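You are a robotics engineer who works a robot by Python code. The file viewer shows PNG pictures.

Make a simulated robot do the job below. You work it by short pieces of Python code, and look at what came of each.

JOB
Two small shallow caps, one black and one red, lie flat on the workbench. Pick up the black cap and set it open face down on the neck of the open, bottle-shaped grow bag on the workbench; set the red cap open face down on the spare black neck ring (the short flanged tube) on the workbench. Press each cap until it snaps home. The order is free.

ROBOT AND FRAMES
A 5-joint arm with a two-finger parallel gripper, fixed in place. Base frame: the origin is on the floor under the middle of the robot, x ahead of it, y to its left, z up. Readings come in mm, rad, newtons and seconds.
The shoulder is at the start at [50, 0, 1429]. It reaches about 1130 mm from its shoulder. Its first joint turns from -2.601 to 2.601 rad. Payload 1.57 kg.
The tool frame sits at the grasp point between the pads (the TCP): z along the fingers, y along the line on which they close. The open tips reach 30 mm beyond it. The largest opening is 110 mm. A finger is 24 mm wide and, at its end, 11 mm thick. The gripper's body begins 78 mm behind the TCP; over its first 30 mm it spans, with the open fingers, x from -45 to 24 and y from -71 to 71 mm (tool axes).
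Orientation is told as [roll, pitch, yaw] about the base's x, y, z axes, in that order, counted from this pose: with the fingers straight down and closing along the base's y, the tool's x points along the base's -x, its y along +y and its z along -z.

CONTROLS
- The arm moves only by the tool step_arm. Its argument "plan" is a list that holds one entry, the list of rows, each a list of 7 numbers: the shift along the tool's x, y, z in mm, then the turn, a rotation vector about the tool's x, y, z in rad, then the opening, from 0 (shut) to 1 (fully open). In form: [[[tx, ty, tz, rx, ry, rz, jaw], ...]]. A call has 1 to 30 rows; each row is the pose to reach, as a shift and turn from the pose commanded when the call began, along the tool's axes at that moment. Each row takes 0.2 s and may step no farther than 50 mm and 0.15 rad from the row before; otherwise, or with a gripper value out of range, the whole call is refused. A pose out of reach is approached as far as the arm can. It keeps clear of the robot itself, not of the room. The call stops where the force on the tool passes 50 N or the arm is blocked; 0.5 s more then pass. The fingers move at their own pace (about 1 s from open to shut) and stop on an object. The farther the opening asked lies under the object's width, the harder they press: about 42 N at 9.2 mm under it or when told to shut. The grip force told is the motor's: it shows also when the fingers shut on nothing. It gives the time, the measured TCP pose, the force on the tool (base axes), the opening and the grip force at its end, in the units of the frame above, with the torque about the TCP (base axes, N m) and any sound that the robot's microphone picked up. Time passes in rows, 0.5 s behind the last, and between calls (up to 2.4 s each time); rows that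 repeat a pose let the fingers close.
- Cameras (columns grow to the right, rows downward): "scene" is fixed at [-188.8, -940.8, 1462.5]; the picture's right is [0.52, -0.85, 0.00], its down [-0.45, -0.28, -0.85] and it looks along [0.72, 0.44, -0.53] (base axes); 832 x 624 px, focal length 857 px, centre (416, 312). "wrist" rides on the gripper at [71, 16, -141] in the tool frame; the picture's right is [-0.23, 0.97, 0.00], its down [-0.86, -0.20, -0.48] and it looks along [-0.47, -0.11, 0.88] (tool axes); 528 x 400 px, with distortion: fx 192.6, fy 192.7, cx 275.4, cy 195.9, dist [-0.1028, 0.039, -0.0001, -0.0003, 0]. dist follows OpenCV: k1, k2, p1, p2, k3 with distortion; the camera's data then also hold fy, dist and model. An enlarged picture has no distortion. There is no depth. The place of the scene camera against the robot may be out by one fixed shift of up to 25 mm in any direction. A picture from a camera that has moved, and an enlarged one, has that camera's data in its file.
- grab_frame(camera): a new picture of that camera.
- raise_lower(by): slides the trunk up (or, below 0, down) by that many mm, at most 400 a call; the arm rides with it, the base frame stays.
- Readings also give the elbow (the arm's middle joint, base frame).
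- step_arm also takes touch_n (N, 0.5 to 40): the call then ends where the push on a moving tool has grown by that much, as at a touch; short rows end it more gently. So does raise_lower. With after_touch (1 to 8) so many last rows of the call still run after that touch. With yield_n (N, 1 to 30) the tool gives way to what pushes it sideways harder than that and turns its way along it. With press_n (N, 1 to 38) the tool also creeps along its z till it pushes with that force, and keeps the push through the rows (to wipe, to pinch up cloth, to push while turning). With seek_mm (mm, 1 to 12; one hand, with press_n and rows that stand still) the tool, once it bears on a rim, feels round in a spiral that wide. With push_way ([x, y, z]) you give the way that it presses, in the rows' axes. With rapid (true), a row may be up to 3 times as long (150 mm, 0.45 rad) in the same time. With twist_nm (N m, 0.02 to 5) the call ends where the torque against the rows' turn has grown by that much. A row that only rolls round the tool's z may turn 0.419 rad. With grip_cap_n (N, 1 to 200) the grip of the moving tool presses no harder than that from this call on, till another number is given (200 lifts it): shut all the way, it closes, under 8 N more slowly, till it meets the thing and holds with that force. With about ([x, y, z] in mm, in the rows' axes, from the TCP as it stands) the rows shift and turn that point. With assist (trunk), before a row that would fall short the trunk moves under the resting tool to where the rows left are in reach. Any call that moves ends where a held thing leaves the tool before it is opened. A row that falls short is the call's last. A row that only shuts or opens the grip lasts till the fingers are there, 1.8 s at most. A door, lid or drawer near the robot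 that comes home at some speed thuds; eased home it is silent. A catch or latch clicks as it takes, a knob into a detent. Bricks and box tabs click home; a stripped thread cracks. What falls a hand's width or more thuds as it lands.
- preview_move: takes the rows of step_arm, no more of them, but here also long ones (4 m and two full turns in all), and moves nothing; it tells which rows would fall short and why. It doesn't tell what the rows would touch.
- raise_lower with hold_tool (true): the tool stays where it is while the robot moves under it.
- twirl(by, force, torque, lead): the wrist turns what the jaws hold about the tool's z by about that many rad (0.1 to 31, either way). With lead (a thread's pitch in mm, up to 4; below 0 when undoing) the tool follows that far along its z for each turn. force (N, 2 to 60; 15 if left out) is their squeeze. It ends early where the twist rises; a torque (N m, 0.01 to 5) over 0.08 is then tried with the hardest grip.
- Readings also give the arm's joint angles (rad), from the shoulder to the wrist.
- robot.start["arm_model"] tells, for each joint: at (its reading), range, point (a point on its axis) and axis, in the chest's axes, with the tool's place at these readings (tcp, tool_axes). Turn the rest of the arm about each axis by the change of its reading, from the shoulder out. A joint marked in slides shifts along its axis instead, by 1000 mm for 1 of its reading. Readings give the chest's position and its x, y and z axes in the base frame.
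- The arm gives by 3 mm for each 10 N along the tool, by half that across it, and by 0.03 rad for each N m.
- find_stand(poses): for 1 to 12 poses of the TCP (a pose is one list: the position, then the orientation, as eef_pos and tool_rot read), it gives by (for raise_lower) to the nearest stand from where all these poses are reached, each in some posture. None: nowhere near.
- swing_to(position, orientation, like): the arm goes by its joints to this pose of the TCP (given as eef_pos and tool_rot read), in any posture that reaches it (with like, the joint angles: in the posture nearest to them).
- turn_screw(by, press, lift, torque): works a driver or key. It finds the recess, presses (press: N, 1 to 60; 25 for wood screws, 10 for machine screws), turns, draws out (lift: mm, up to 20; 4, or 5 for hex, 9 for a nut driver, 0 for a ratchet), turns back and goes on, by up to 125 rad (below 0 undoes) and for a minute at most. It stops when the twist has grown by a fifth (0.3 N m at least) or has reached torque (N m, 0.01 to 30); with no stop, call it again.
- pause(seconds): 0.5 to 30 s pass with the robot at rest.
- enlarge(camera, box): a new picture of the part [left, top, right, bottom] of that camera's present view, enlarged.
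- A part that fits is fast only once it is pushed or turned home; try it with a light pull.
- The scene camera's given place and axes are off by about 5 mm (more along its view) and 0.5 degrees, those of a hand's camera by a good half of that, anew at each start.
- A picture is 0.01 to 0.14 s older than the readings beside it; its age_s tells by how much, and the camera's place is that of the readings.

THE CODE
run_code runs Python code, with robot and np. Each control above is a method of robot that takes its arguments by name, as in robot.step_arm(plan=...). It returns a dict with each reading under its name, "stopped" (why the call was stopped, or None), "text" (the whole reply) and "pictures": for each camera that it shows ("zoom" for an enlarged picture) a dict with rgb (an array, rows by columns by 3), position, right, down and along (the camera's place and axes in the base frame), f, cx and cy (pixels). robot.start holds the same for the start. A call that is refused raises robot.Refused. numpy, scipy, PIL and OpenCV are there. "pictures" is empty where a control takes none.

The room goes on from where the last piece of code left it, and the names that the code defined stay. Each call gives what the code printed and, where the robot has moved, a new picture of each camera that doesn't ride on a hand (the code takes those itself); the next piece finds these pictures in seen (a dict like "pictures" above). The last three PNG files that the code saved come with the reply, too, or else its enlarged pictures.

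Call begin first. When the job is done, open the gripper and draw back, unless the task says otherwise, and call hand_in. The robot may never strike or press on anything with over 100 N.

Request:
begin()

```text
The code runs in /workdir/runs/start0.
clock: 0.0
eef_pos: [198.3, -555.1, 1191.7]
tool_rot: [0.001, 0.0, 0.001]
ft_force: [0.9, 0.5, -0.1]
wrist_torque: [-0.01, 0.02, -0.01]
width: 110.0
gripper_force: 0.0
joint angles: [1.311, 0.0, 0.0, 0.054, 0.0, -1.571, -1.311]
elbow: [173.8, -462.2, 1429.8]
trunk travel left (down, up): [-924.0, 46.0]
chest position: [-1.2, -0.5, 1428.4]
chest axes: [[1.0, 0.0004, 0.0002], [-0.0004, 1.0, 0.0], [-0.0002, 0.0, 1.0]]
at 0 s; pictures: scene
```

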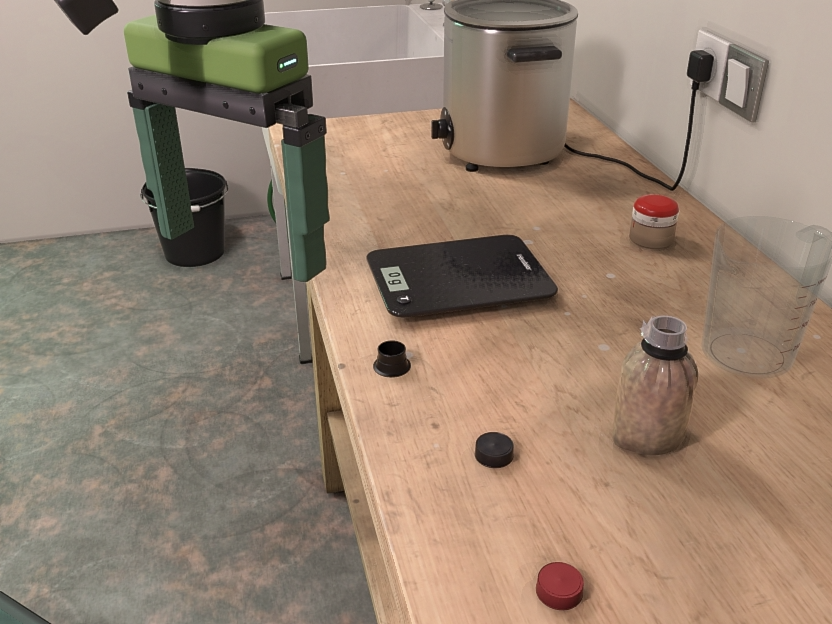

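```python
import json
s=robot.start
for k,v in s.items():
    if k!='pictures': print(k, v)
print({k:v for k,v in s['pictures']['scene'].items() if k!='rgb'})
from PIL import Image
def save(p,name): Image.fromarray(np.asarray(p['rgb']).astype(np.uint8)).save(name)
z=robot.enlarge(camera='scene',box=[590,300,730,470]); save(z['pictures']['zoom'],'a.png')
z=robot.enlarge(camera='scene',box=[350,320,530,480]); save(z['pictures']['zoom'],'b.png')
z=robot.grab_frame(camera='wrist'); save(z['pictures']['wrist'],'c.png')
print({k:v for k,v in z['pictures']['wrist'].items() if k!='rgb'})
```

```text
stopped None
text clock: 0.0
eef_pos: [198.3, -555.1, 1191.7]
tool_rot: [0.001, 0.0, 0.001]
ft_force: [0.9, 0.5, -0.1]
wrist_torque: [-0.01, 0.02, -0.01]
width: 110.0
gripper_force: 0.0
joint angles: [1.311, 0.0, 0.0, 0.054, 0.0, -1.571, -1.311]
elbow: [173.8, -462.2, 1429.8]
trunk travel left (down, up): [-924.0, 46.0]
chest position: [-1.2, -0.5, 1428.4]
chest axes: [[1.0, 0.0004, 0.0002], [-0.0004, 1.0, 0.0], [-0.0002, 0.0, 1.0]]
clock 0.0
eef_pos [198.3, -555.1, 1191.7]
tool_rot [0.001, 0.0, 0.001]
ft_force [0.9, 0.5, -0.1]
wrist_torque [-0.01, 0.02, -0.01]
width 110.0
gripper_force 0.0
joint angles [1.311, 0.0, 0.0, 0.054, 0.0, -1.571, -1.311]
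elbow [173.8, -462.2, 1429.8]
trunk travel left (down, up) [-924.0, 46.0]
chest position [-1.2, -0.5, 1428.4]
chest axes [[1.0, 0.0004, 0.0002], [-0.0004, 1.0, 0.0], [-0.0002, 0.0, 1.0]]
arm_model {'at': [1.31004, 0.0, 0.0, 0.0548, 0.0, -1.5708, -1.31039], 'range': [[-2.56563, 2.56563], [0.0, 0.0], [0.0, 0.0], [0.0, 0.38397], [-2.86234, 2.86234], [-2.00713, 2.00713], [-3.00197, 3.00197]], 'point': [[50.3, 0.0, -109.9], [50.3, 0.0, 0.1], [153.4, -386.4, 0.1], [172.7, -458.7, 0.1], [172.7, -458.7, 0.1], [198.5, -555.3, 0.1], [198.5, -555.3, -64.9]], 'axis': [[-0.0002, 0.0, -1.0], [0.0, 0.0, 0.0], [0.0, 0.0, 0.0], [0.2579, -0.9662, 0.0], [0.2579, -0.9662, 0.0], [-0.9662, -0.2579, 0.0003], [-0.0003, 0.0, -1.0]], 'slides': [False, False, False, True, False, False, False], 'tcp': [198.4, -555.3, -237.9], 'tool_axes': [[-1.0, -0.0003, 0.0003], [-0.0004, 1.0, 0.0], [-0.0003, 0.0, -1.0]]}
{'position': array([-188.8, -940.8, 1462.5]), 'right': array([ 0.5215, -0.8532,  0.    ]), 'down': array([-0.4535, -0.2772, -0.8471]), 'along': array([ 0.7227,  0.4418, -0.5315]), 'f': 857.2, 'cx': 416.0, 'cy': 312.0, 'age_s': 0.072}
{'position': array([ 127. , -539.7, 1332.1]), 'right': array([2.252e-01, 9.743e-01, 5.000e-04]), 'down': array([ 0.8557, -0.198 ,  0.4781]), 'along': array([ 0.4659, -0.1072, -0.8783]), 'f': 192.6, 'cx': 275.4, 'cy': 195.9, 'fy': 192.7, 'dist': array([-1.028e-01,  3.900e-02, -1.000e-04, -3.000e-04,  0.000e+00]), 'model': 'radial', 'age_s': 0.026}
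at 0 s; pictures: a.png, b.png, c.png
```

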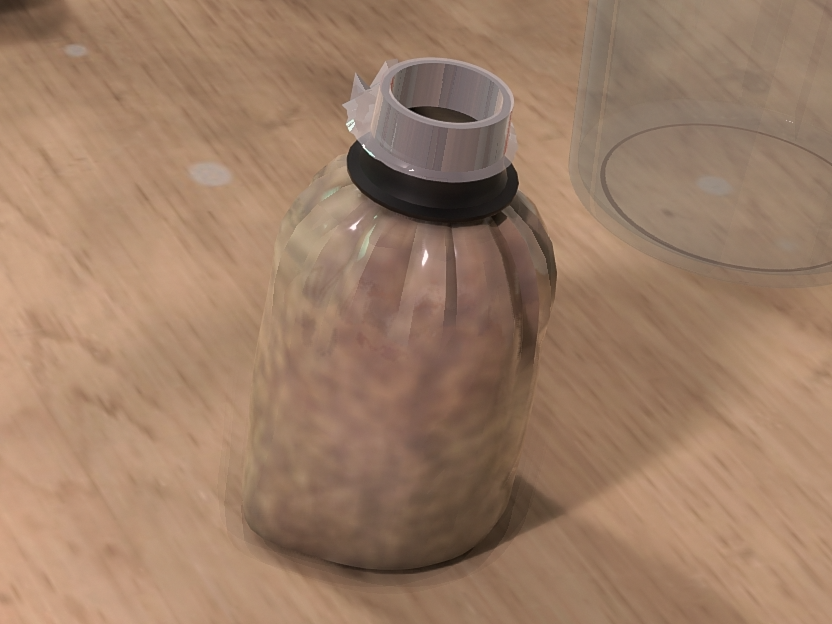

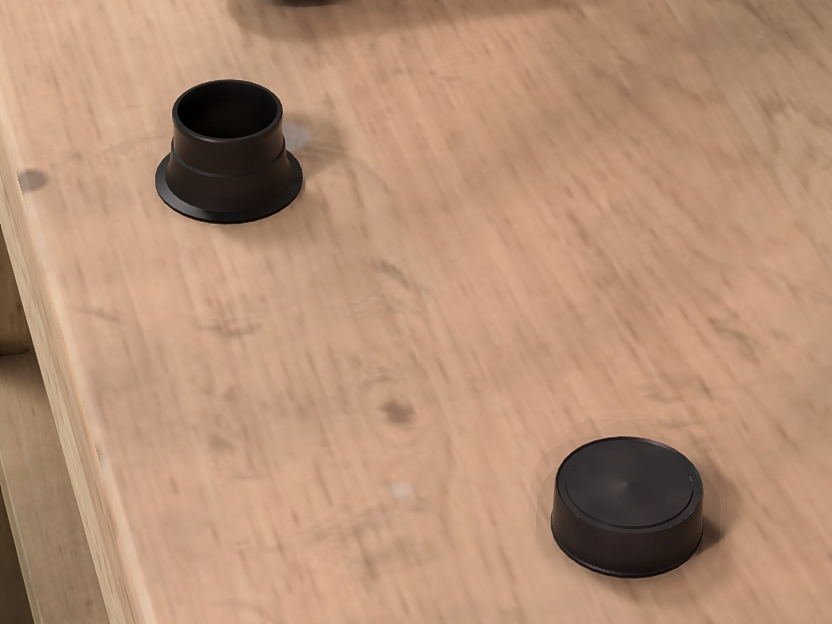

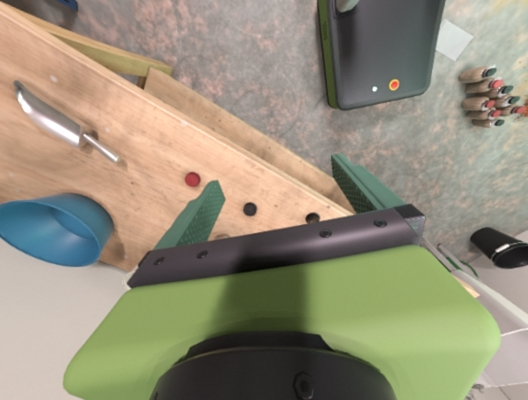

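```python
import cv2
from scipy.spatial.transform import Rotation as Rot
def ray(p,u,v):
    if 'dist' in p and p.get('dist') is not None:
        K=np.array([[p['f'],0,p['cx']],[0,p.get('fy',p['f']),p['cy']],[0,0,1]])
        x,y=cv2.undistortPointsIter(np.array([[[u,v]]],float),K,np.array(p['dist']),None,None,(3,100,1e-9))[0,0]
    else:
        x=(u-p['cx'])/p['f']; y=(v-p['cy'])/p.get('fy',p['f'])
    d=np.array(p['along'])+x*np.array(p['right'])+y*np.array(p['down'])
    return np.array(p['position'],float), d/np.linalg.norm(d)
def onz(p,u,v,z):
    o,d=ray(p,u,v); return o+d*(z-o[2])/d[2]
def tri(rs):
    A=np.zeros((3,3));b=np.zeros(3)
    for o,d in rs:
        M=np.eye(3)-np.outer(d,d);A+=M;b+=M@o
    X=np.linalg.solve(A,b)
    return X,[np.linalg.norm(np.cross(X-o,d)) for o,d in rs]
def proj(p,X):
    X=np.atleast_2d(X)-np.array(p['position'])
    x=X@np.array(p['right']);y=X@np.array(p['down']);zz=X@np.array(p['along'])
    x=x/zz;y=y/zz
    if p.get('dist') is not None:
        k1,k2,p1,p2,k3=p['dist'];r2=x*x+y*y;g=1+k1*r2+k2*r2**2+k3*r2**3
        x,y=x*g+2*p1*x*y+p2*(r2+2*x*x),y*g+p1*(r2+2*y*y)+2*p2*x*y
    return np.c_[p['cx']+p['f']*x,p['cy']+p.get('fy',p['f'])*y]
S0=s['pictures']['scene'];W0=z['pictures']['wrist']
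for n,a,b in [('red',(560,578),(192.5,179)),('black',(494,443),(250,209)),('ring',(392,349),(313,218))]:
    print(n,tri([ray(S0,*a),ray(W0,*b)]))
z1=robot.enlarge(camera='scene',box=[500,534,620,624]); save(z1['pictures']['zoom'],'a.png')
z1=robot.enlarge(camera='wrist',box=[160,140,340,270]); save(z1['pictures']['zoom'],'b.png')
```

```text
red (array([ 271.25939253, -787.82942235,  903.06576638]), [np.float64(9.997284563916013), np.float64(9.997284563915885)])
black (array([ 384.061234  , -670.13669265,  910.04854874]), [np.float64(9.98744350497317), np.float64(9.987443504973283)])
ring (array([ 437.72401334, -515.55929429,  931.27970775]), [np.float64(13.019341691123932), np.float64(13.019341691124023)])
at 0 s; pictures: a.png, b.png
```

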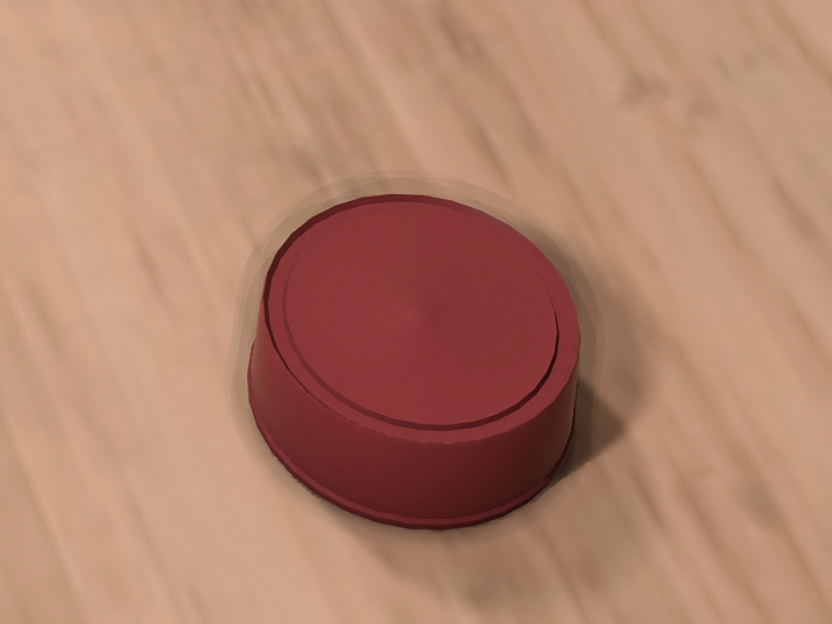

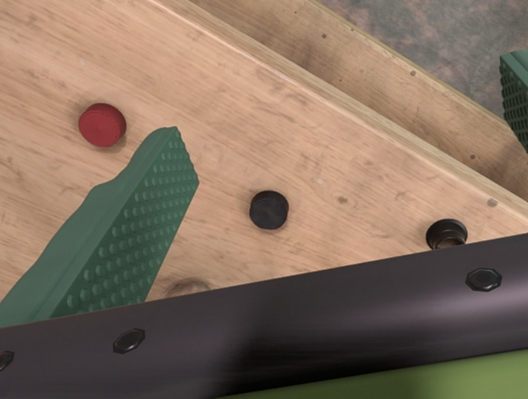

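```python
for n,a in [('bagbase',(652,432)),('jug',(747,352)),('scale',(460,278)),('ring',(392,365)),('black',(494,455)),('red',(560,592))]:
    print(n,onz(S0,*a,895))
o,d=ray(S0,665,326); B=onz(S0,652,432,895)
t=((B-o)[:2]@d[:2])/(d[:2]@d[:2]); print('neck',o+t*d)
R0=np.diag([-1.,1,-1])
def Rof(rpy): return Rot.from_euler('xyz',rpy).as_matrix()@R0
last=dict(s)
cmd={'p':np.array(s['eef_pos'],float),'R':Rof(s['tool_rot']),'jaw':1.0}
def show(r):
    print('t',r['clock'],'pos',r['eef_pos'],'rot',r['tool_rot'],'F',r['ft_force'],'T',r['wrist_torque'],'w',r['width'],'g',r['gripper_force'],'stop',r['stopped'])
    extra=[l for l in r['text'].split('\n') if not any(l.startswith(k) for k in ['clock','eef_pos','tool_rot','ft_force','wrist_torque','width','gripper_force','joint angles','elbow','trunk travel','chest'])]
    if extra: print('   ',extra)
def rows_to(p,rpy,jaw,step=30,astep=0.12,base=None):
    p0=np.array(last['eef_pos'],float) if base is None else base[0]
    Ra=Rof(last['tool_rot']) if base is None else base[1]
    dp=Ra.T@(np.array(p,float)-p0); rv=Rot.from_matrix(Ra.T@Rof(rpy)).as_rotvec()
    n=int(max(1,np.ceil(np.linalg.norm(dp)/step),np.ceil(np.linalg.norm(rv)/astep)))
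    return [list(map(float,list(dp*(i/n))+list(rv*(i/n))+[jaw])) for i in range(1,n+1)]
print(robot.preview_move(plan=[rows_to([384,-670,1191],[0,0,0],1)])['text'])
print(robot.preview_move(plan=[rows_to([384,-670,1050],[0,0,0],1)])['text'])
print(robot.find_stand(poses=[[384,-670,905,0,0,0],[271,-787,905,0,0,0],[560,-790,1050,0,0,0]]))
```

```text
bagbase [ 512.00546728 -794.05883143  895.        ]
jug [ 708.53099193 -842.00487908  895.        ]
scale [ 685.93559584 -474.62742893  895.        ]
ring [ 472.18630235 -504.83117055  895.        ]
black [ 396.99013462 -672.64298565  895.        ]
red [ 276.16238065 -794.79917002  895.        ]
neck [ 510.66635267 -787.93156512 1022.42989668]
every row is in reach
would fall short: row 1, 2, 3, 4, 5, 6, 7, 8, 9 (row 1: the arm can't take that pose from this posture; short by 27.0 mm and 0.0 rad; no clear posture reaches the last pose from here; with assist the robot looks for a place from which the rows are in reach)
{'stopped': None, 'text': 'by: None', 'by': None, 'pictures': {}}
at 0 s; pictures: scene
```

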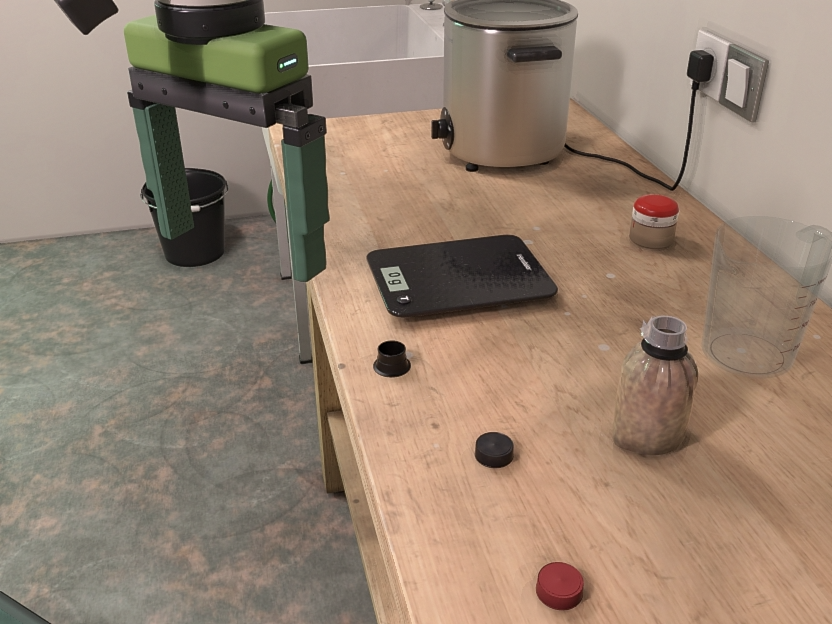

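```python
for dz in [1,3,5,10,20,-5,-20]:
    print(dz,robot.preview_move(plan=[[[0,0,dz,0,0,0,1]]])['text'])
for p in [[384,-670,905],[271,-787,905],[470,-505,920],[500,-780,1030],[505,-785,1030],[510,-790,1030],[520,-800,1030]]:
    print(p,np.hypot(p[0]-50,p[1]),robot.find_stand(poses=[p+[0,0,0]])['text'])
```

```text
1 every row is in reach
3 every row is in reach
5 would fall short: row 1 (row 1: the arm can't take that pose from this posture; short by 5.0 mm and 0.0 rad; no clear posture reaches the last pose from here; with assist the robot looks for a place from which the rows are in reach)
10 would fall short: row 1 (row 1: the arm can't take that pose from this posture; short by 10.0 mm and 0.0 rad; no clear posture reaches the last pose from here; with assist the robot looks for a place from which the rows are in reach)
20 would fall short: row 1 (row 1: the arm can't take that pose from this posture; short by 20.0 mm and 0.0 rad; no clear posture reaches the last pose from here; with assist the robot looks for a place from which the rows are in reach)
-5 would fall short: row 1 (row 1: the arm can't take that pose from this posture; short by 5.0 mm and 0.0 rad; no clear posture reaches the last pose from here; with assist the robot looks for a place from which the rows are in reach)
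-20 would fall short: row 1 (row 1: the arm can't take that pose from this posture; short by 20.0 mm and 0.0 rad; no clear posture reaches the last pose from here; with assist the robot looks for a place from which the rows are in reach)
[384, -670, 905] 748.6360931721099 by: None
[271, -787, 905] 817.4411293787462 by: None
[470, -505, 920] 656.8295060363838 by: None
[500, -780, 1030] 900.4998611882181 by: None
[505, -785, 1030] 907.331251528349 by: None
[510, -790, 1030] 914.166286842826 by: None
[520, -800, 1030] 927.8469701410896 by: None
at 0 s; pictures: scene
```

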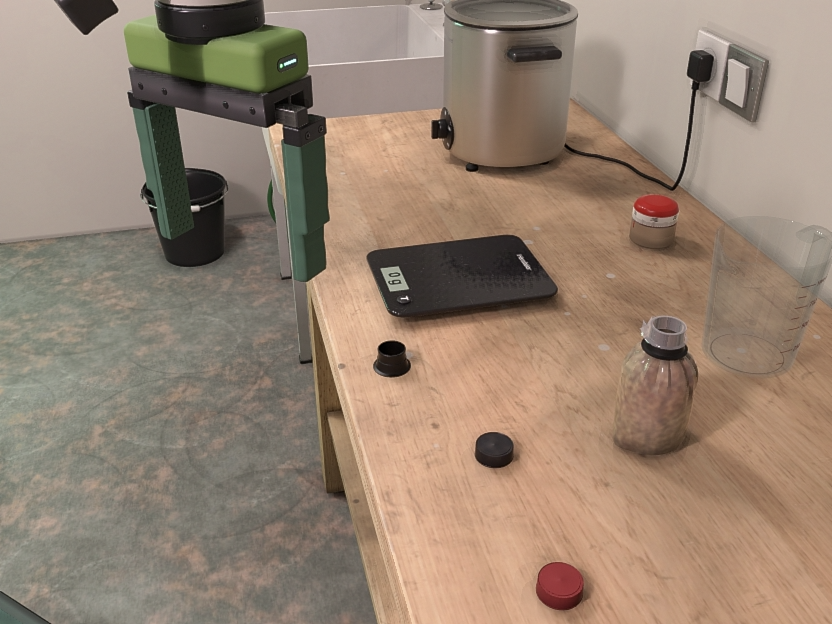

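```python
def upd(r):
    global last
    last=r; show(r); return r
def go(x,y,yaw=0,jaw=None,step=30,**kw):
    if jaw is None: jaw=cmd['jaw']
    cmd['jaw']=jaw
    rows=rows_to([x,y,last['eef_pos'][2]],[0,0,yaw],jaw,step=step)
    rows+= [rows[-1]]*2
    return upd(robot.step_arm(plan=[rows],**kw))
def goz(z,**kw):
    return upd(robot.raise_lower(by=float(z-last['eef_pos'][2]),**kw))
shots={}
def shot(name,cam='wrist',box=None,sv=True):
    r=robot.grab_frame(camera=cam) if box is None else robot.enlarge(camera=cam,box=[int(b) for b in box])
    p=r['pictures'][cam if box is None else 'zoom']; p['tcp']=np.array(last['eef_pos']);p['rot']=np.array(last['tool_rot'])
    shots[name]=p
    if sv: save(p,name+'.png')
    return p
go(384,-670,0,1.0)
goz(1080)
p=shot('w1')
```

```text
t 2.4 pos [383.8, -670.2, 1191.7] rot [0.001, 0.0, 0.001] F [-0.4, 0.2, 0.0] T [-0.02, -0.01, -0.03] w 110.0 g 0.1 stop None
    ['mean force: [0.51, -0.32, 0.08]', "joints allow a turn about the tool's z of: [4.014, -1.745]"]
t 4.3 pos [384.0, -669.9, 1079.9] rot [0.001, 0.0, 0.001] F [0.5, 0.5, -0.4] T [0.01, 0.0, 0.0] w 110.0 g 0.1 stop None
at 4 s; pictures: scene, w1.png
```

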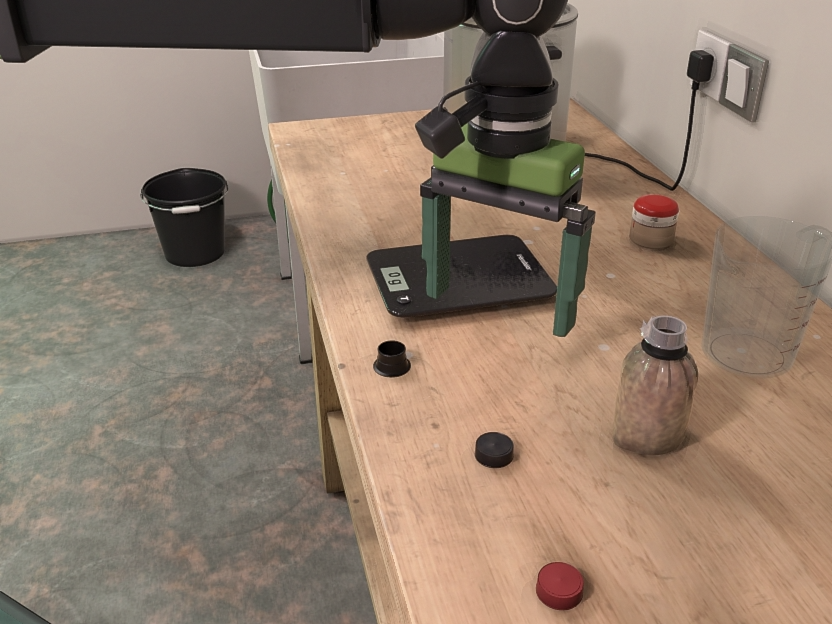

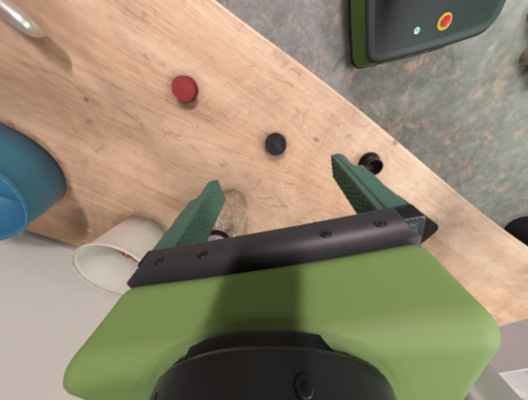

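```python
goz(1100)
go(495,-770,0)
p=shot('n1')
print(proj(p,[505,-785,1025]))
```

```text
t 5.2 pos [383.5, -670.9, 1100.7] rot [0.001, 0.0, 0.001] F [-0.3, -0.1, 0.2] T [0.0, -0.03, -0.01] w 110.0 g 0.1 stop None
t 7.1 pos [495.6, -771.7, 1100.0] rot [0.001, 0.0, 0.001] F [-0.1, -0.9, -0.6] T [-0.04, -0.01, 0.04] w 110.0 g 0.0 stop None
    ['mean force: [0.5, -0.12, 0.24]', "joints allow a turn about the tool's z of: [4.014, -1.92]"]
[[266.35509149 170.56491545]]
at 7 s; pictures: scene, n1.png
```

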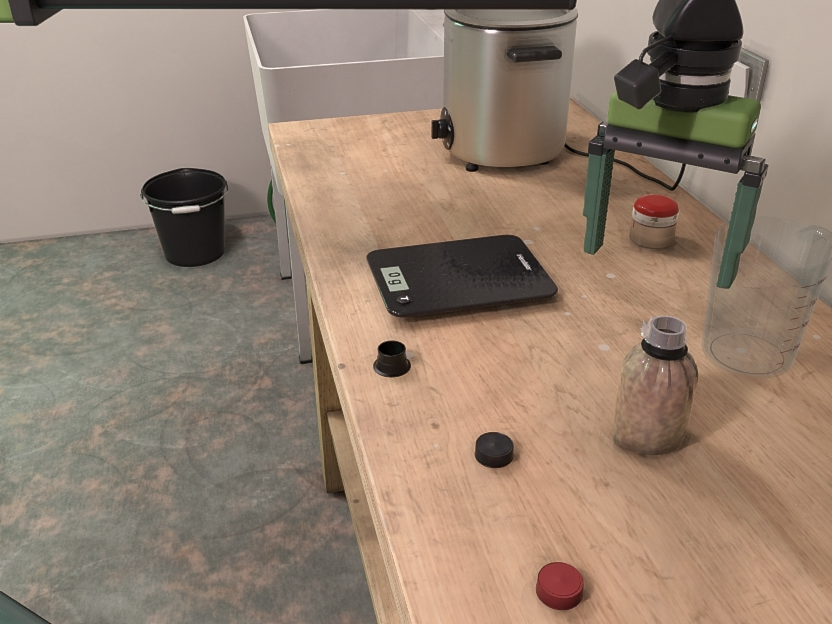

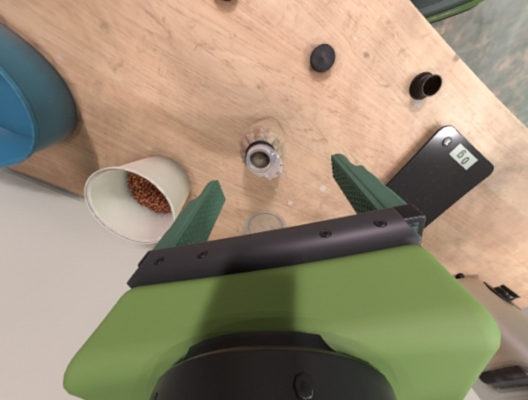

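```python
def zshot(name,X,half=44,cam='wrist',sv=True):
    p=shot('_tmp',cam,sv=False)
    u,v=proj(p,X)[0]
    hh=half*(400/528 if cam=='wrist' else .75)
    return shot(name,cam,[round(u-half),round(v-hh),round(u+half),round(v+hh)],sv)
print(onz(shots['n1'],260,158,1025), 'pot',onz(shots['n1'],150,190,900))
N=onz(shots['n1'],260,158,1025)
p=zshot('nz1',N); print({k:v for k,v in p.items() if k!='rgb'},p['rgb'].shape)
go(490,-772,-1.2)
zshot('nz2',N)
go(490,-772,1.2)
zshot('nz3',N);
```

```text
[ 488.36167423 -788.28118766 1025.        ] pot [  534.80344406 -1044.90794468   900.        ]
{'position': array([ 426.8, -756.1, 1240.1]), 'right': array([0.2279, 0.9737, 0.002 ]), 'down': array([ 0.8551, -0.2011,  0.4778]), 'along': array([ 0.4657, -0.1071, -0.8784]), 'f': 1131.6, 'cx': 357.0, 'cy': 427.0, 'age_s': 0.029, 'tcp': array([ 495.6, -771.7, 1100. ]), 'rot': array([0.001, 0.   , 0.001])} (399, 528, 3)
t 9.8 pos [488.9, -771.1, 1099.2] rot [-0.002, -0.001, -1.205] F [-0.2, 0.2, -0.1] T [0.01, 0.01, -0.01] w 110.0 g 0.0 stop None
    ['mean force: [0.1, -0.16, 0.2]', "joints allow a turn about the tool's z of: [2.793, -3.142]"]
t 14.5 pos [490.6, -771.2, 1099.8] rot [-0.001, 0.002, 1.202] F [-0.3, -0.2, -0.3] T [0.01, 0.01, 0.02] w 110.0 g 0.1 stop None
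    ['mean force: [0.15, -0.34, -0.22]', "joints allow a turn about the tool's z of: [5.236, -0.698]"]
at 15 s; pictures: scene, nz1.png, nz2.png, nz3.png
```

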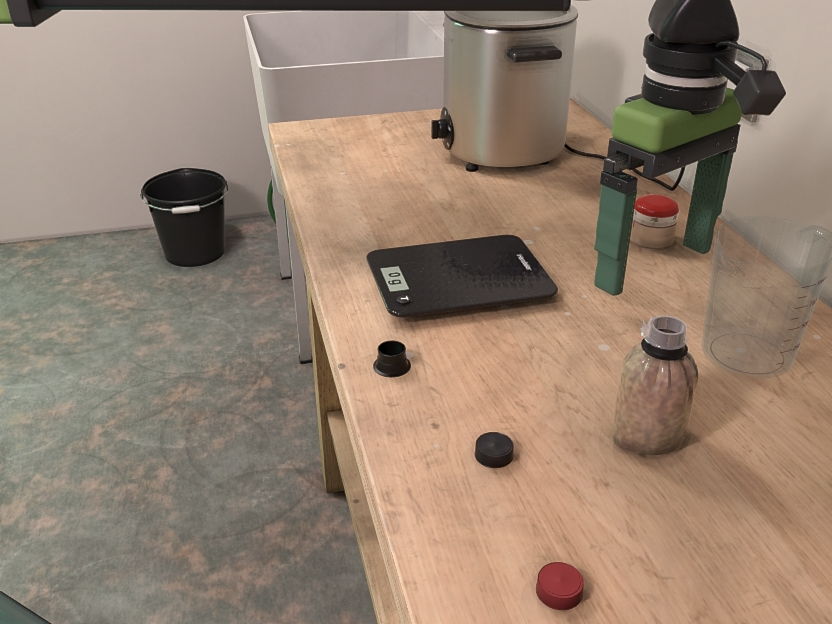

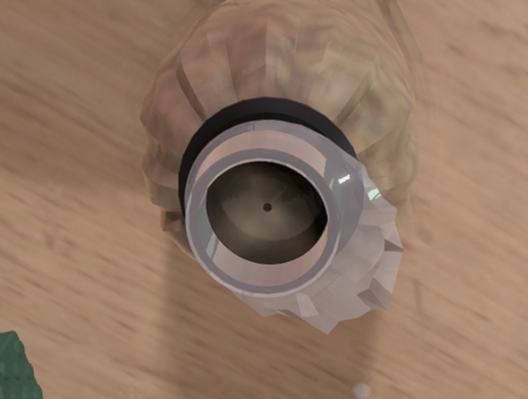

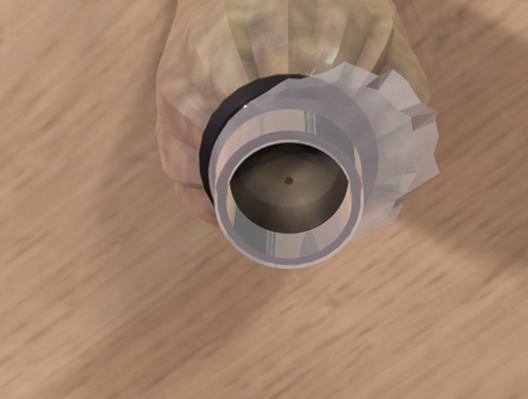

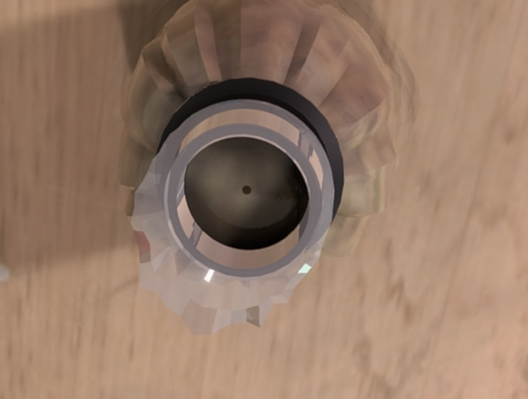

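```python
print('rim',tri([ray(shots['nz1'],262,222.5),ray(shots['nz2'],289,198.5),ray(shots['nz3'],243,199.5)]))
print('dot',tri([ray(shots['nz1'],267.3,207.5),ray(shots['nz2'],289,180.7),ray(shots['nz3'],246.5,189.5)]))
def circ(c,r,n=90):
    a=np.linspace(0,2*np.pi,n);return np.array(c)+np.c_[r*np.cos(a),r*np.sin(a),0*a]
def overlay(p,curves,name,sc=2):
    im=cv2.resize(np.ascontiguousarray(p['rgb']).astype(np.uint8),None,fx=sc,fy=sc,interpolation=cv2.INTER_CUBIC)
    for c in curves:
        for u,v in proj(p,c):
            cv2.circle(im,(int(round(u*sc)),int(round(v*sc))),1,(0,255,0),-1)
    if name: Image.fromarray(im).save(name)
    return im
N=tri([ray(shots['nz1'],262,222.5),ray(shots['nz2'],289,198.5),ray(shots['nz3'],243,199.5)])[0]
for i in (1,2,3): overlay(shots[f'nz{i}'],[circ(N,16),circ(N,13.5)],f'o{i}.png')
```

```text
rim (array([ 493.86612507, -790.68384531, 1017.09251932]), [np.float64(0.7563712027138), np.float64(0.4407893055415938), np.float64(0.5798544402539176)])
dot (array([ 493.86451382, -790.2990484 , 1007.73361954]), [np.float64(0.6335266334369746), np.float64(0.3791499853831144), np.float64(0.5372961969172217)])
at 15 s; pictures: o1.png, o2.png, o3.png
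```

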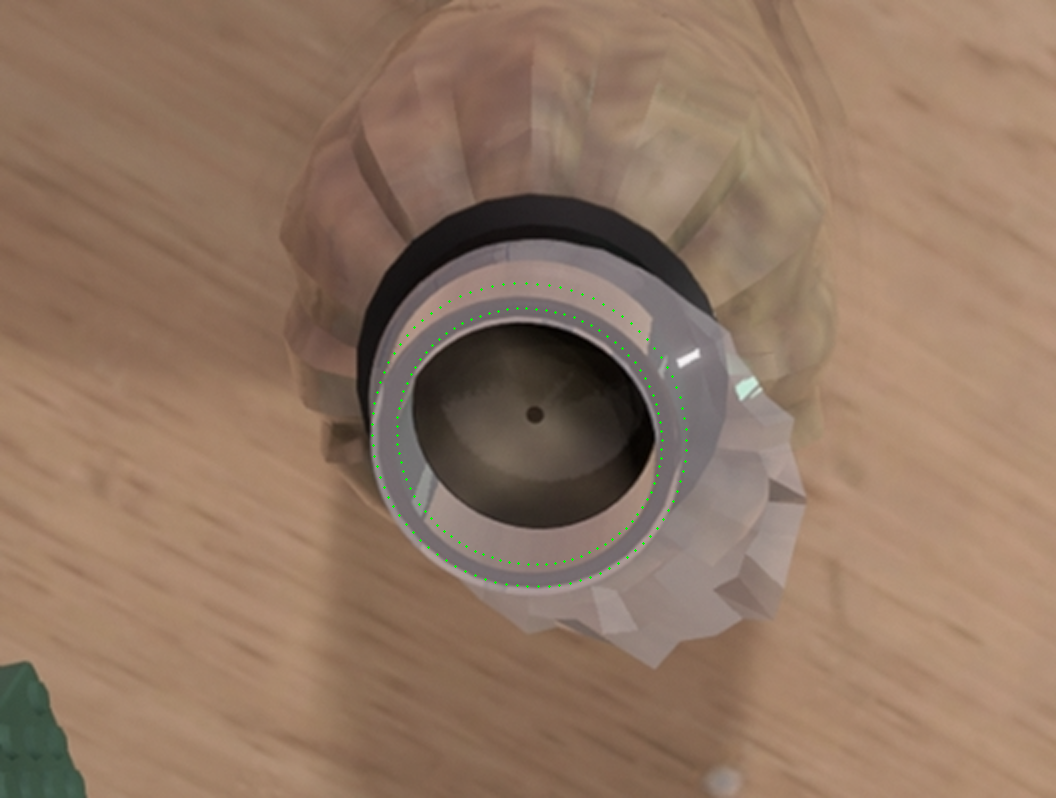

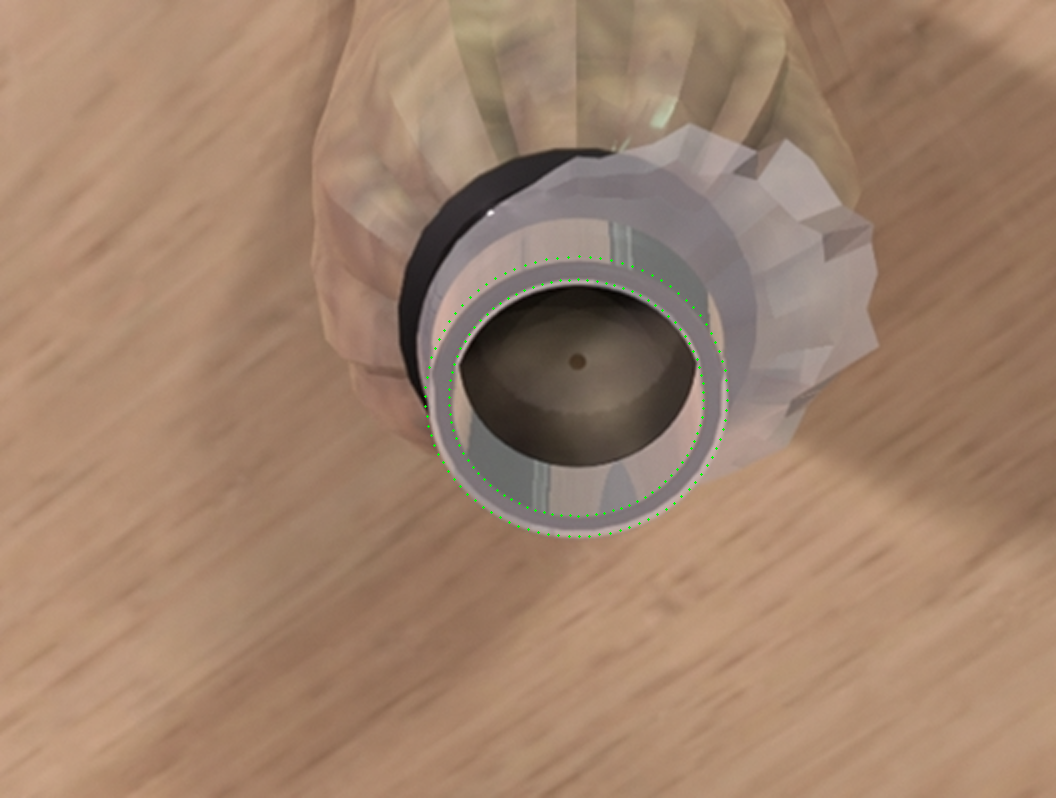

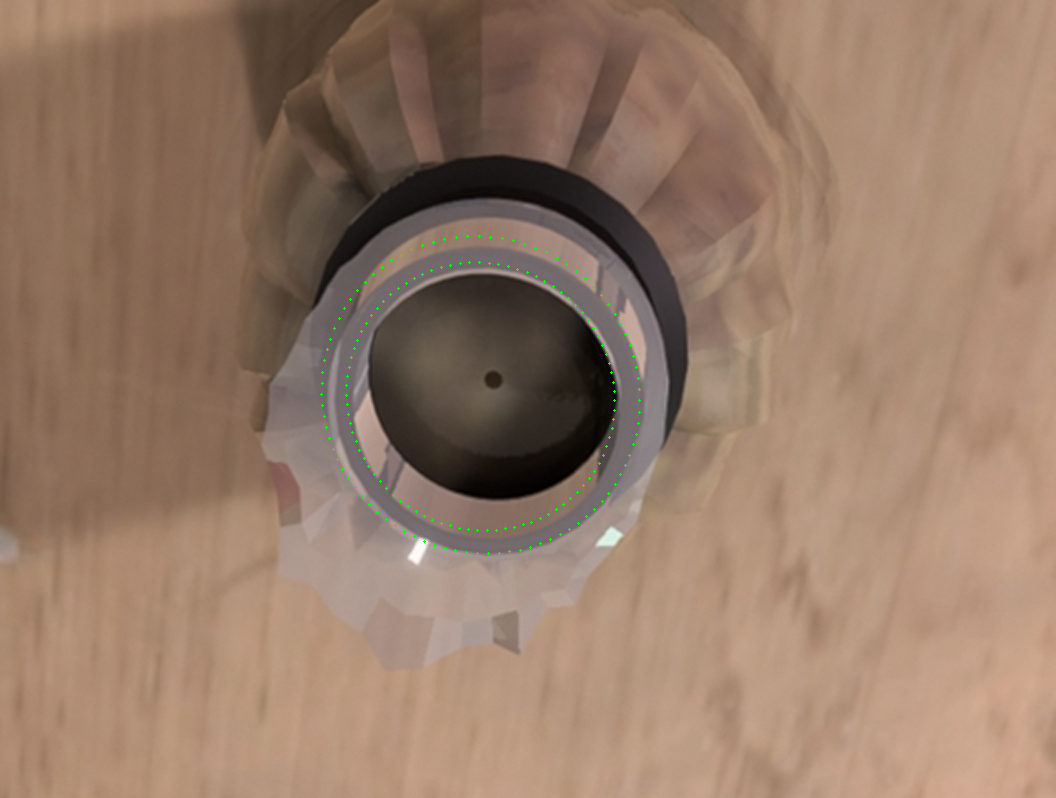

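```python
print('ring',tri([ray(shots['w1'],372,164),ray(shots['n1'],432,86)]))
print('black',tri([ray(shots['w1'],275.5,144),ray(shots['n1'],322.5,58)]))
print('red',tri([ray(shots['w1'],184,89),ray(W0,192.5,179)]))
go(455,-505,1.2)
goz(1000)
Rg=np.array([455,-505,915.])
shot('r_full')
```

```text
ring (array([ 466.13737959, -503.34287991,  891.8949419 ]), [np.float64(4.701047614151797), np.float64(4.70104761415183)])
black (array([ 391.6689755 , -671.46320835,  882.01575163]), [np.float64(0.9302796904882037), np.float64(0.9302796904882646)])
red (array([ 269.83181939, -794.45286625,  879.10633271]), [np.float64(0.5669629441277031), np.float64(0.5669629441282386)])
t 17.0 pos [455.6, -503.7, 1099.7] rot [-0.003, 0.002, 1.201] F [-1.2, -0.3, -0.6] T [0.01, 0.0, 0.02] w 110.0 g 0.0 stop None
    ['mean force: [-0.24, 0.66, -0.43]', "joints allow a turn about the tool's z of: [5.061, -0.873]"]
t 18.8 pos [455.2, -504.4, 1000.0] rot [-0.003, 0.002, 1.201] F [0.7, 0.0, 0.9] T [-0.03, -0.02, 0.02] w 110.0 g 0.0 stop None
at 19 s; pictures: scene, r_full.png
```

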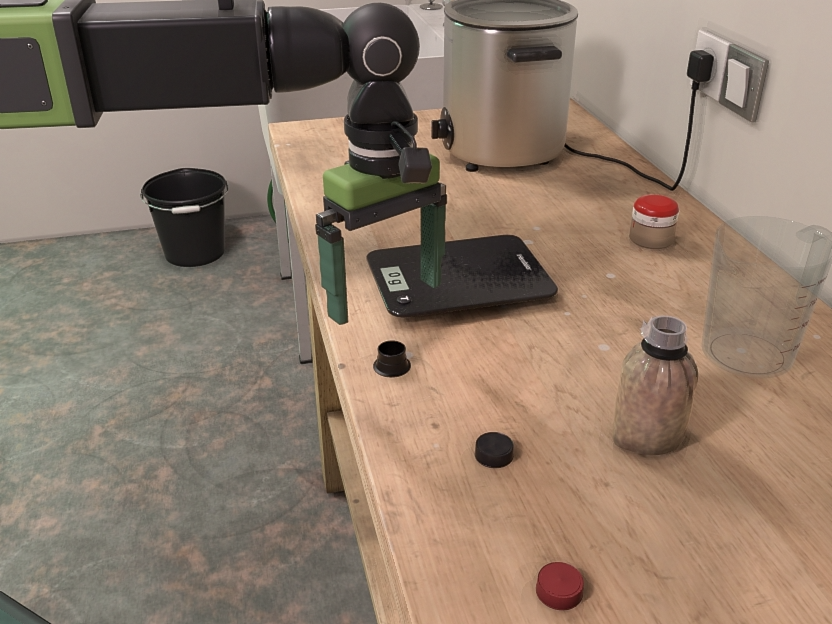

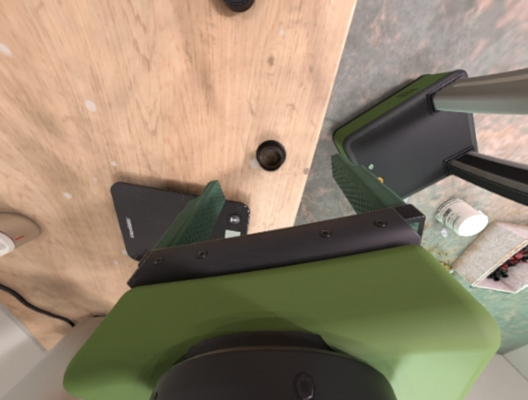

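```python
Rg=onz(shots['r_full'],271,157,895);print(Rg)
go(Rg[0],Rg[1],1.2)
zshot('rz3',Rg)
go(Rg[0],Rg[1],0)
zshot('rz1',Rg)
go(Rg[0],Rg[1],-1.57)
zshot('rz2',Rg);
```

```text
[ 462.75994382 -507.30676107  895.        ]
t 19.9 pos [462.9, -509.0, 1000.1] rot [0.005, -0.002, 1.201] F [-0.2, 0.3, 0.2] T [0.0, 0.03, -0.01] w 110.0 g 0.0 stop None
    ['mean force: [0.12, -0.27, -0.41]', "joints allow a turn about the tool's z of: [5.061, -0.873]"]
t 22.6 pos [463.5, -505.2, 1000.3] rot [0.002, -0.004, -0.008] F [0.2, -0.3, 0.1] T [0.0, 0.01, 0.02] w 110.0 g 0.2 stop None
    ['mean force: [0.29, 0.14, -0.22]', "joints allow a turn about the tool's z of: [3.84, -2.094]"]
t 26.1 pos [461.9, -508.3, 999.9] rot [0.0, -0.004, -1.566] F [0.8, 0.0, 0.1] T [-0.01, 0.02, -0.03] w 110.0 g 0.1 stop None
    ['mean force: [0.01, -0.31, -0.06]', "joints allow a turn about the tool's z of: [2.269, -3.665]"]
at 26 s; pictures: scene, rz3.png, rz1.png, rz2.png
```

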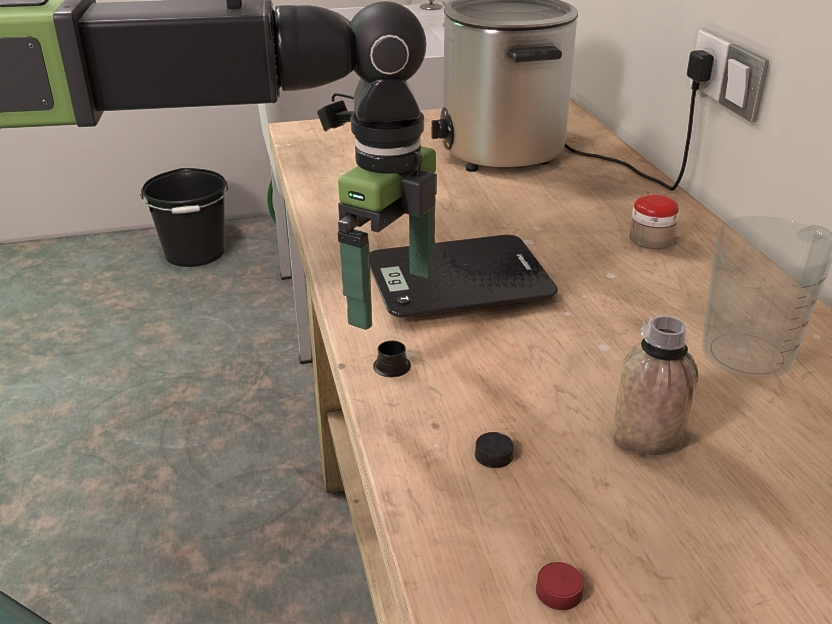

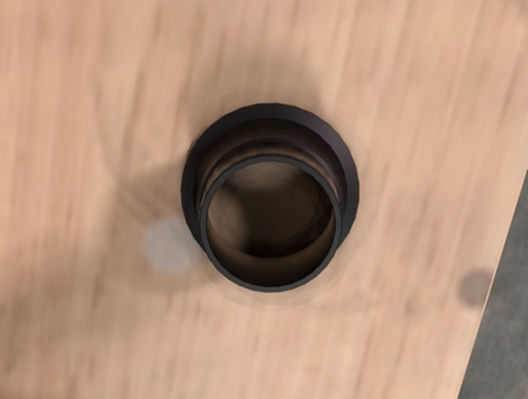

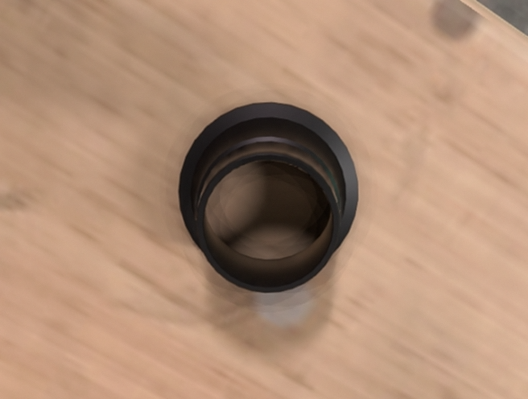

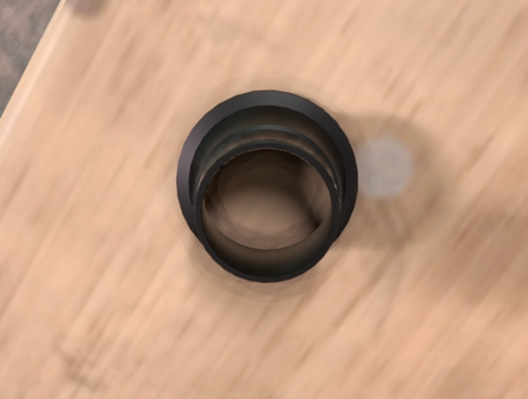

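```python
from scipy.optimize import least_squares
def contour(p,mask,seed):
    n,lab=cv2.connectedComponents(mask.astype(np.uint8))
    cs,_=cv2.findContours(mask.astype(np.uint8),cv2.RETR_EXTERNAL,cv2.CHAIN_APPROX_NONE)
    c=max(cs,key=lambda c:cv2.contourArea(c)*(cv2.pointPolygonTest(c,seed,False)>0))
    c=c[:,0,:].astype(float)+0.5
    m=c.mean(0); d=c-m; c+=0.5*d/np.linalg.norm(d,axis=1)[:,None]
    return c
def raysof(p,c):
    x=(c[:,0]-p['cx'])/p['f'];y=(c[:,1]-p['cy'])/p['f']
    return np.array(p['along'])+x[:,None]*np.array(p['right'])+y[:,None]*np.array(p['down'])
def planepts(p,c,z):
    d=raysof(p,c);o=np.array(p['position']);return o+d*((z-o[2])/d[:,2])[:,None]
def fitc(P):
    A=np.c_[2*P[:,0],2*P[:,1],np.ones(len(P))];k=np.linalg.lstsq(A,(P[:,:2]**2).sum(1),rcond=None)[0]
    return k[0],k[1],np.sqrt(k[2]+k[0]**2+k[1]**2)
data={}
for n in ['rz1','rz2','rz3']:
    p=shots[n];g=p['rgb'].astype(float)[...,0]
    c=contour(p,g<110,(268,200)); data[n]=c
def res(q):
    out=[]
    for n,c in data.items():
        p=shots[n]
        a=np.linalg.norm(planepts(p,c,q[2])[:,:2]-q[:2],axis=1)-q[3]
        b=np.linalg.norm(planepts(p,c,q[4])[:,:2]-q[:2],axis=1)-q[5]
        out.append(np.minimum(a,b))
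    return np.concatenate(out)
f=least_squares(res,[463,-507,895,16,870,22],loss='soft_l1',f_scale=.3);print(f.x,np.std(f.fun));qr=f.x
for i in (1,2,3): overlay(shots[f'rz{i}'],[circ(qr[:3],qr[3]),circ([*qr[:2],qr[4]],qr[5])],f'o{i}.png')
```

```text
[ 463.40580016 -506.35702546  907.29305491   15.71144182  885.31565592
   20.84051111] 0.5760472917278726
at 26 s; pictures: o1.png, o2.png, o3.png
```

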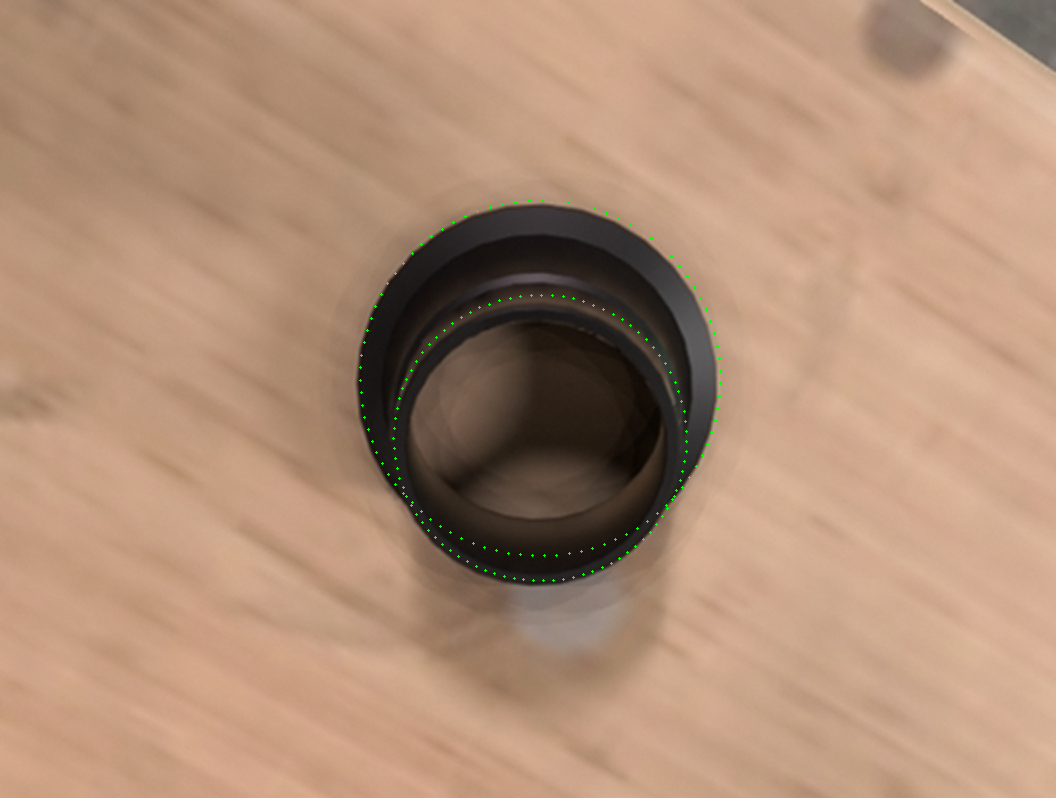

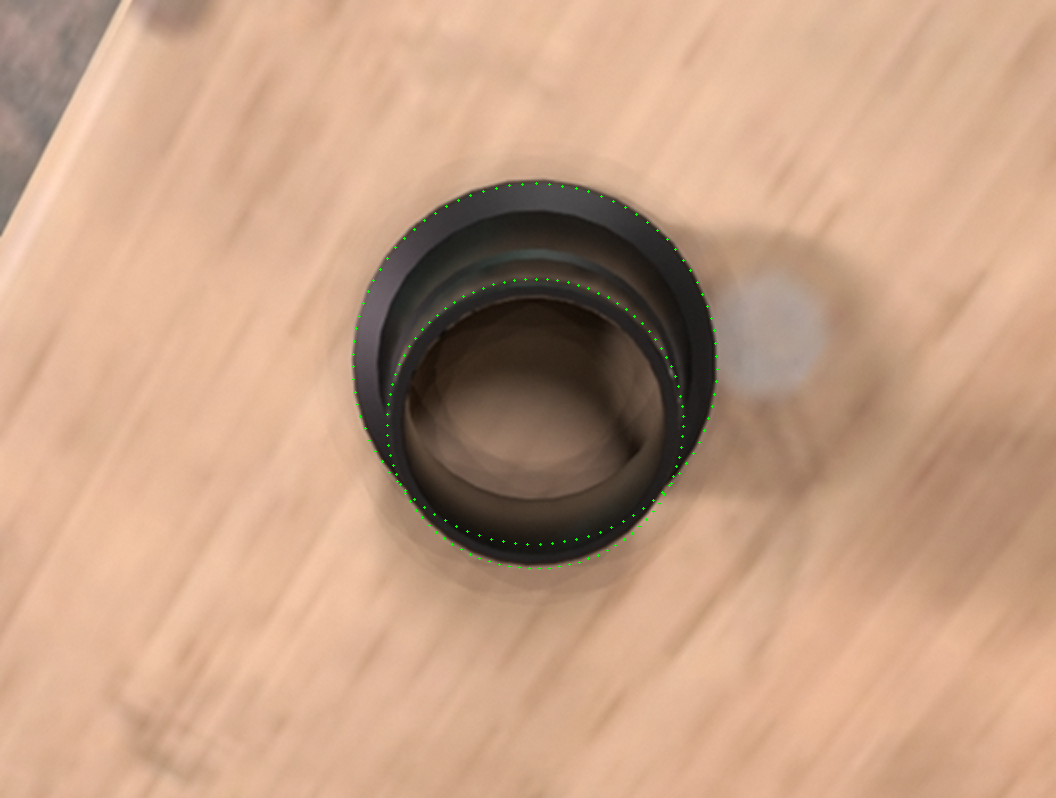

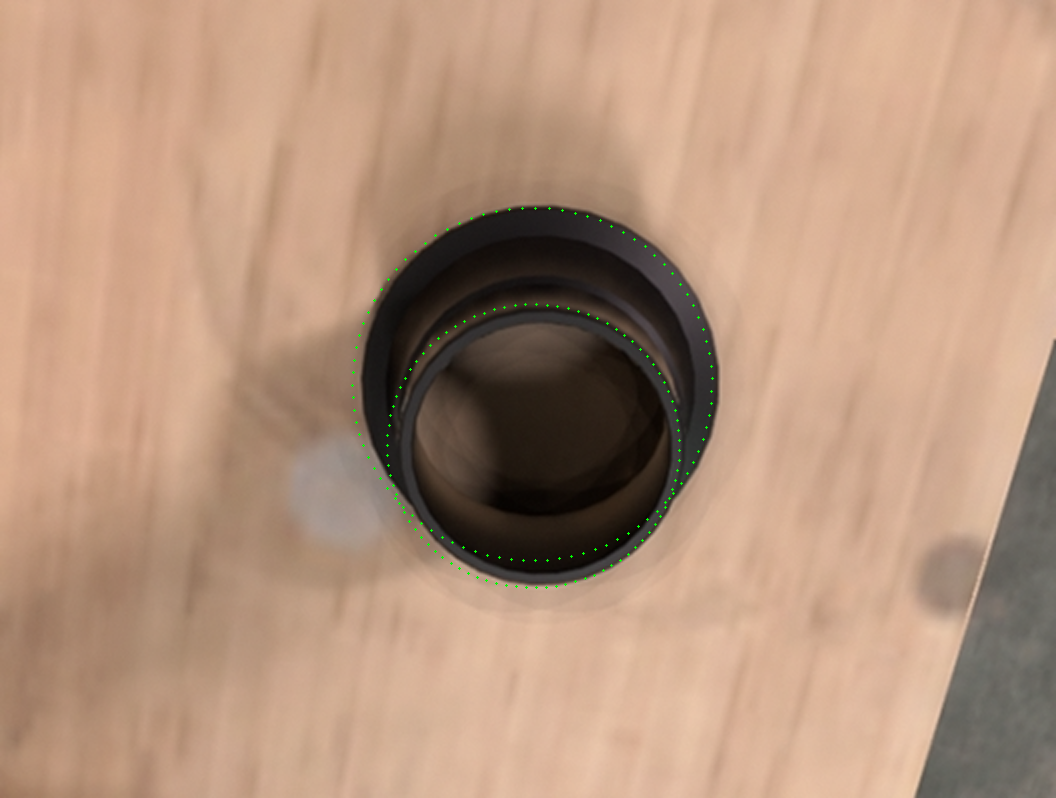

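```python
Bk=np.array([391.5,-671.5,895.])
go(Bk[0],Bk[1],-1.57)
zshot('bz2',Bk)
go(Bk[0],Bk[1],0)
zshot('bz1',Bk)
go(Bk[0],Bk[1],1.4)
zshot('bz3',Bk);
```

```text
t 27.9 pos [392.5, -671.3, 1001.0] rot [0.002, 0.001, -1.566] F [-0.4, 0.1, 0.1] T [0.0, -0.02, 0.01] w 110.0 g 0.0 stop None
    ['mean force: [-0.4, -0.39, -0.29]', "joints allow a turn about the tool's z of: [2.443, -3.491]"]
t 31.3 pos [391.7, -671.8, 1001.3] rot [0.004, 0.001, 0.001] F [-0.3, -0.3, 0.3] T [0.0, -0.02, 0.01] w 110.0 g 0.0 stop None
    ['mean force: [-0.06, 0.01, -0.21]', "joints allow a turn about the tool's z of: [4.014, -1.92]"]
t 34.3 pos [391.1, -671.0, 1000.0] rot [-0.001, 0.003, 1.398] F [0.2, -1.0, -0.3] T [-0.01, 0.01, 0.01] w 110.0 g 0.0 stop None
    ['mean force: [-0.26, 0.05, -0.15]', "joints allow a turn about the tool's z of: [5.411, -0.349]"]
at 34 s; pictures: scene, bz2.png, bz1.png, bz3.png
```

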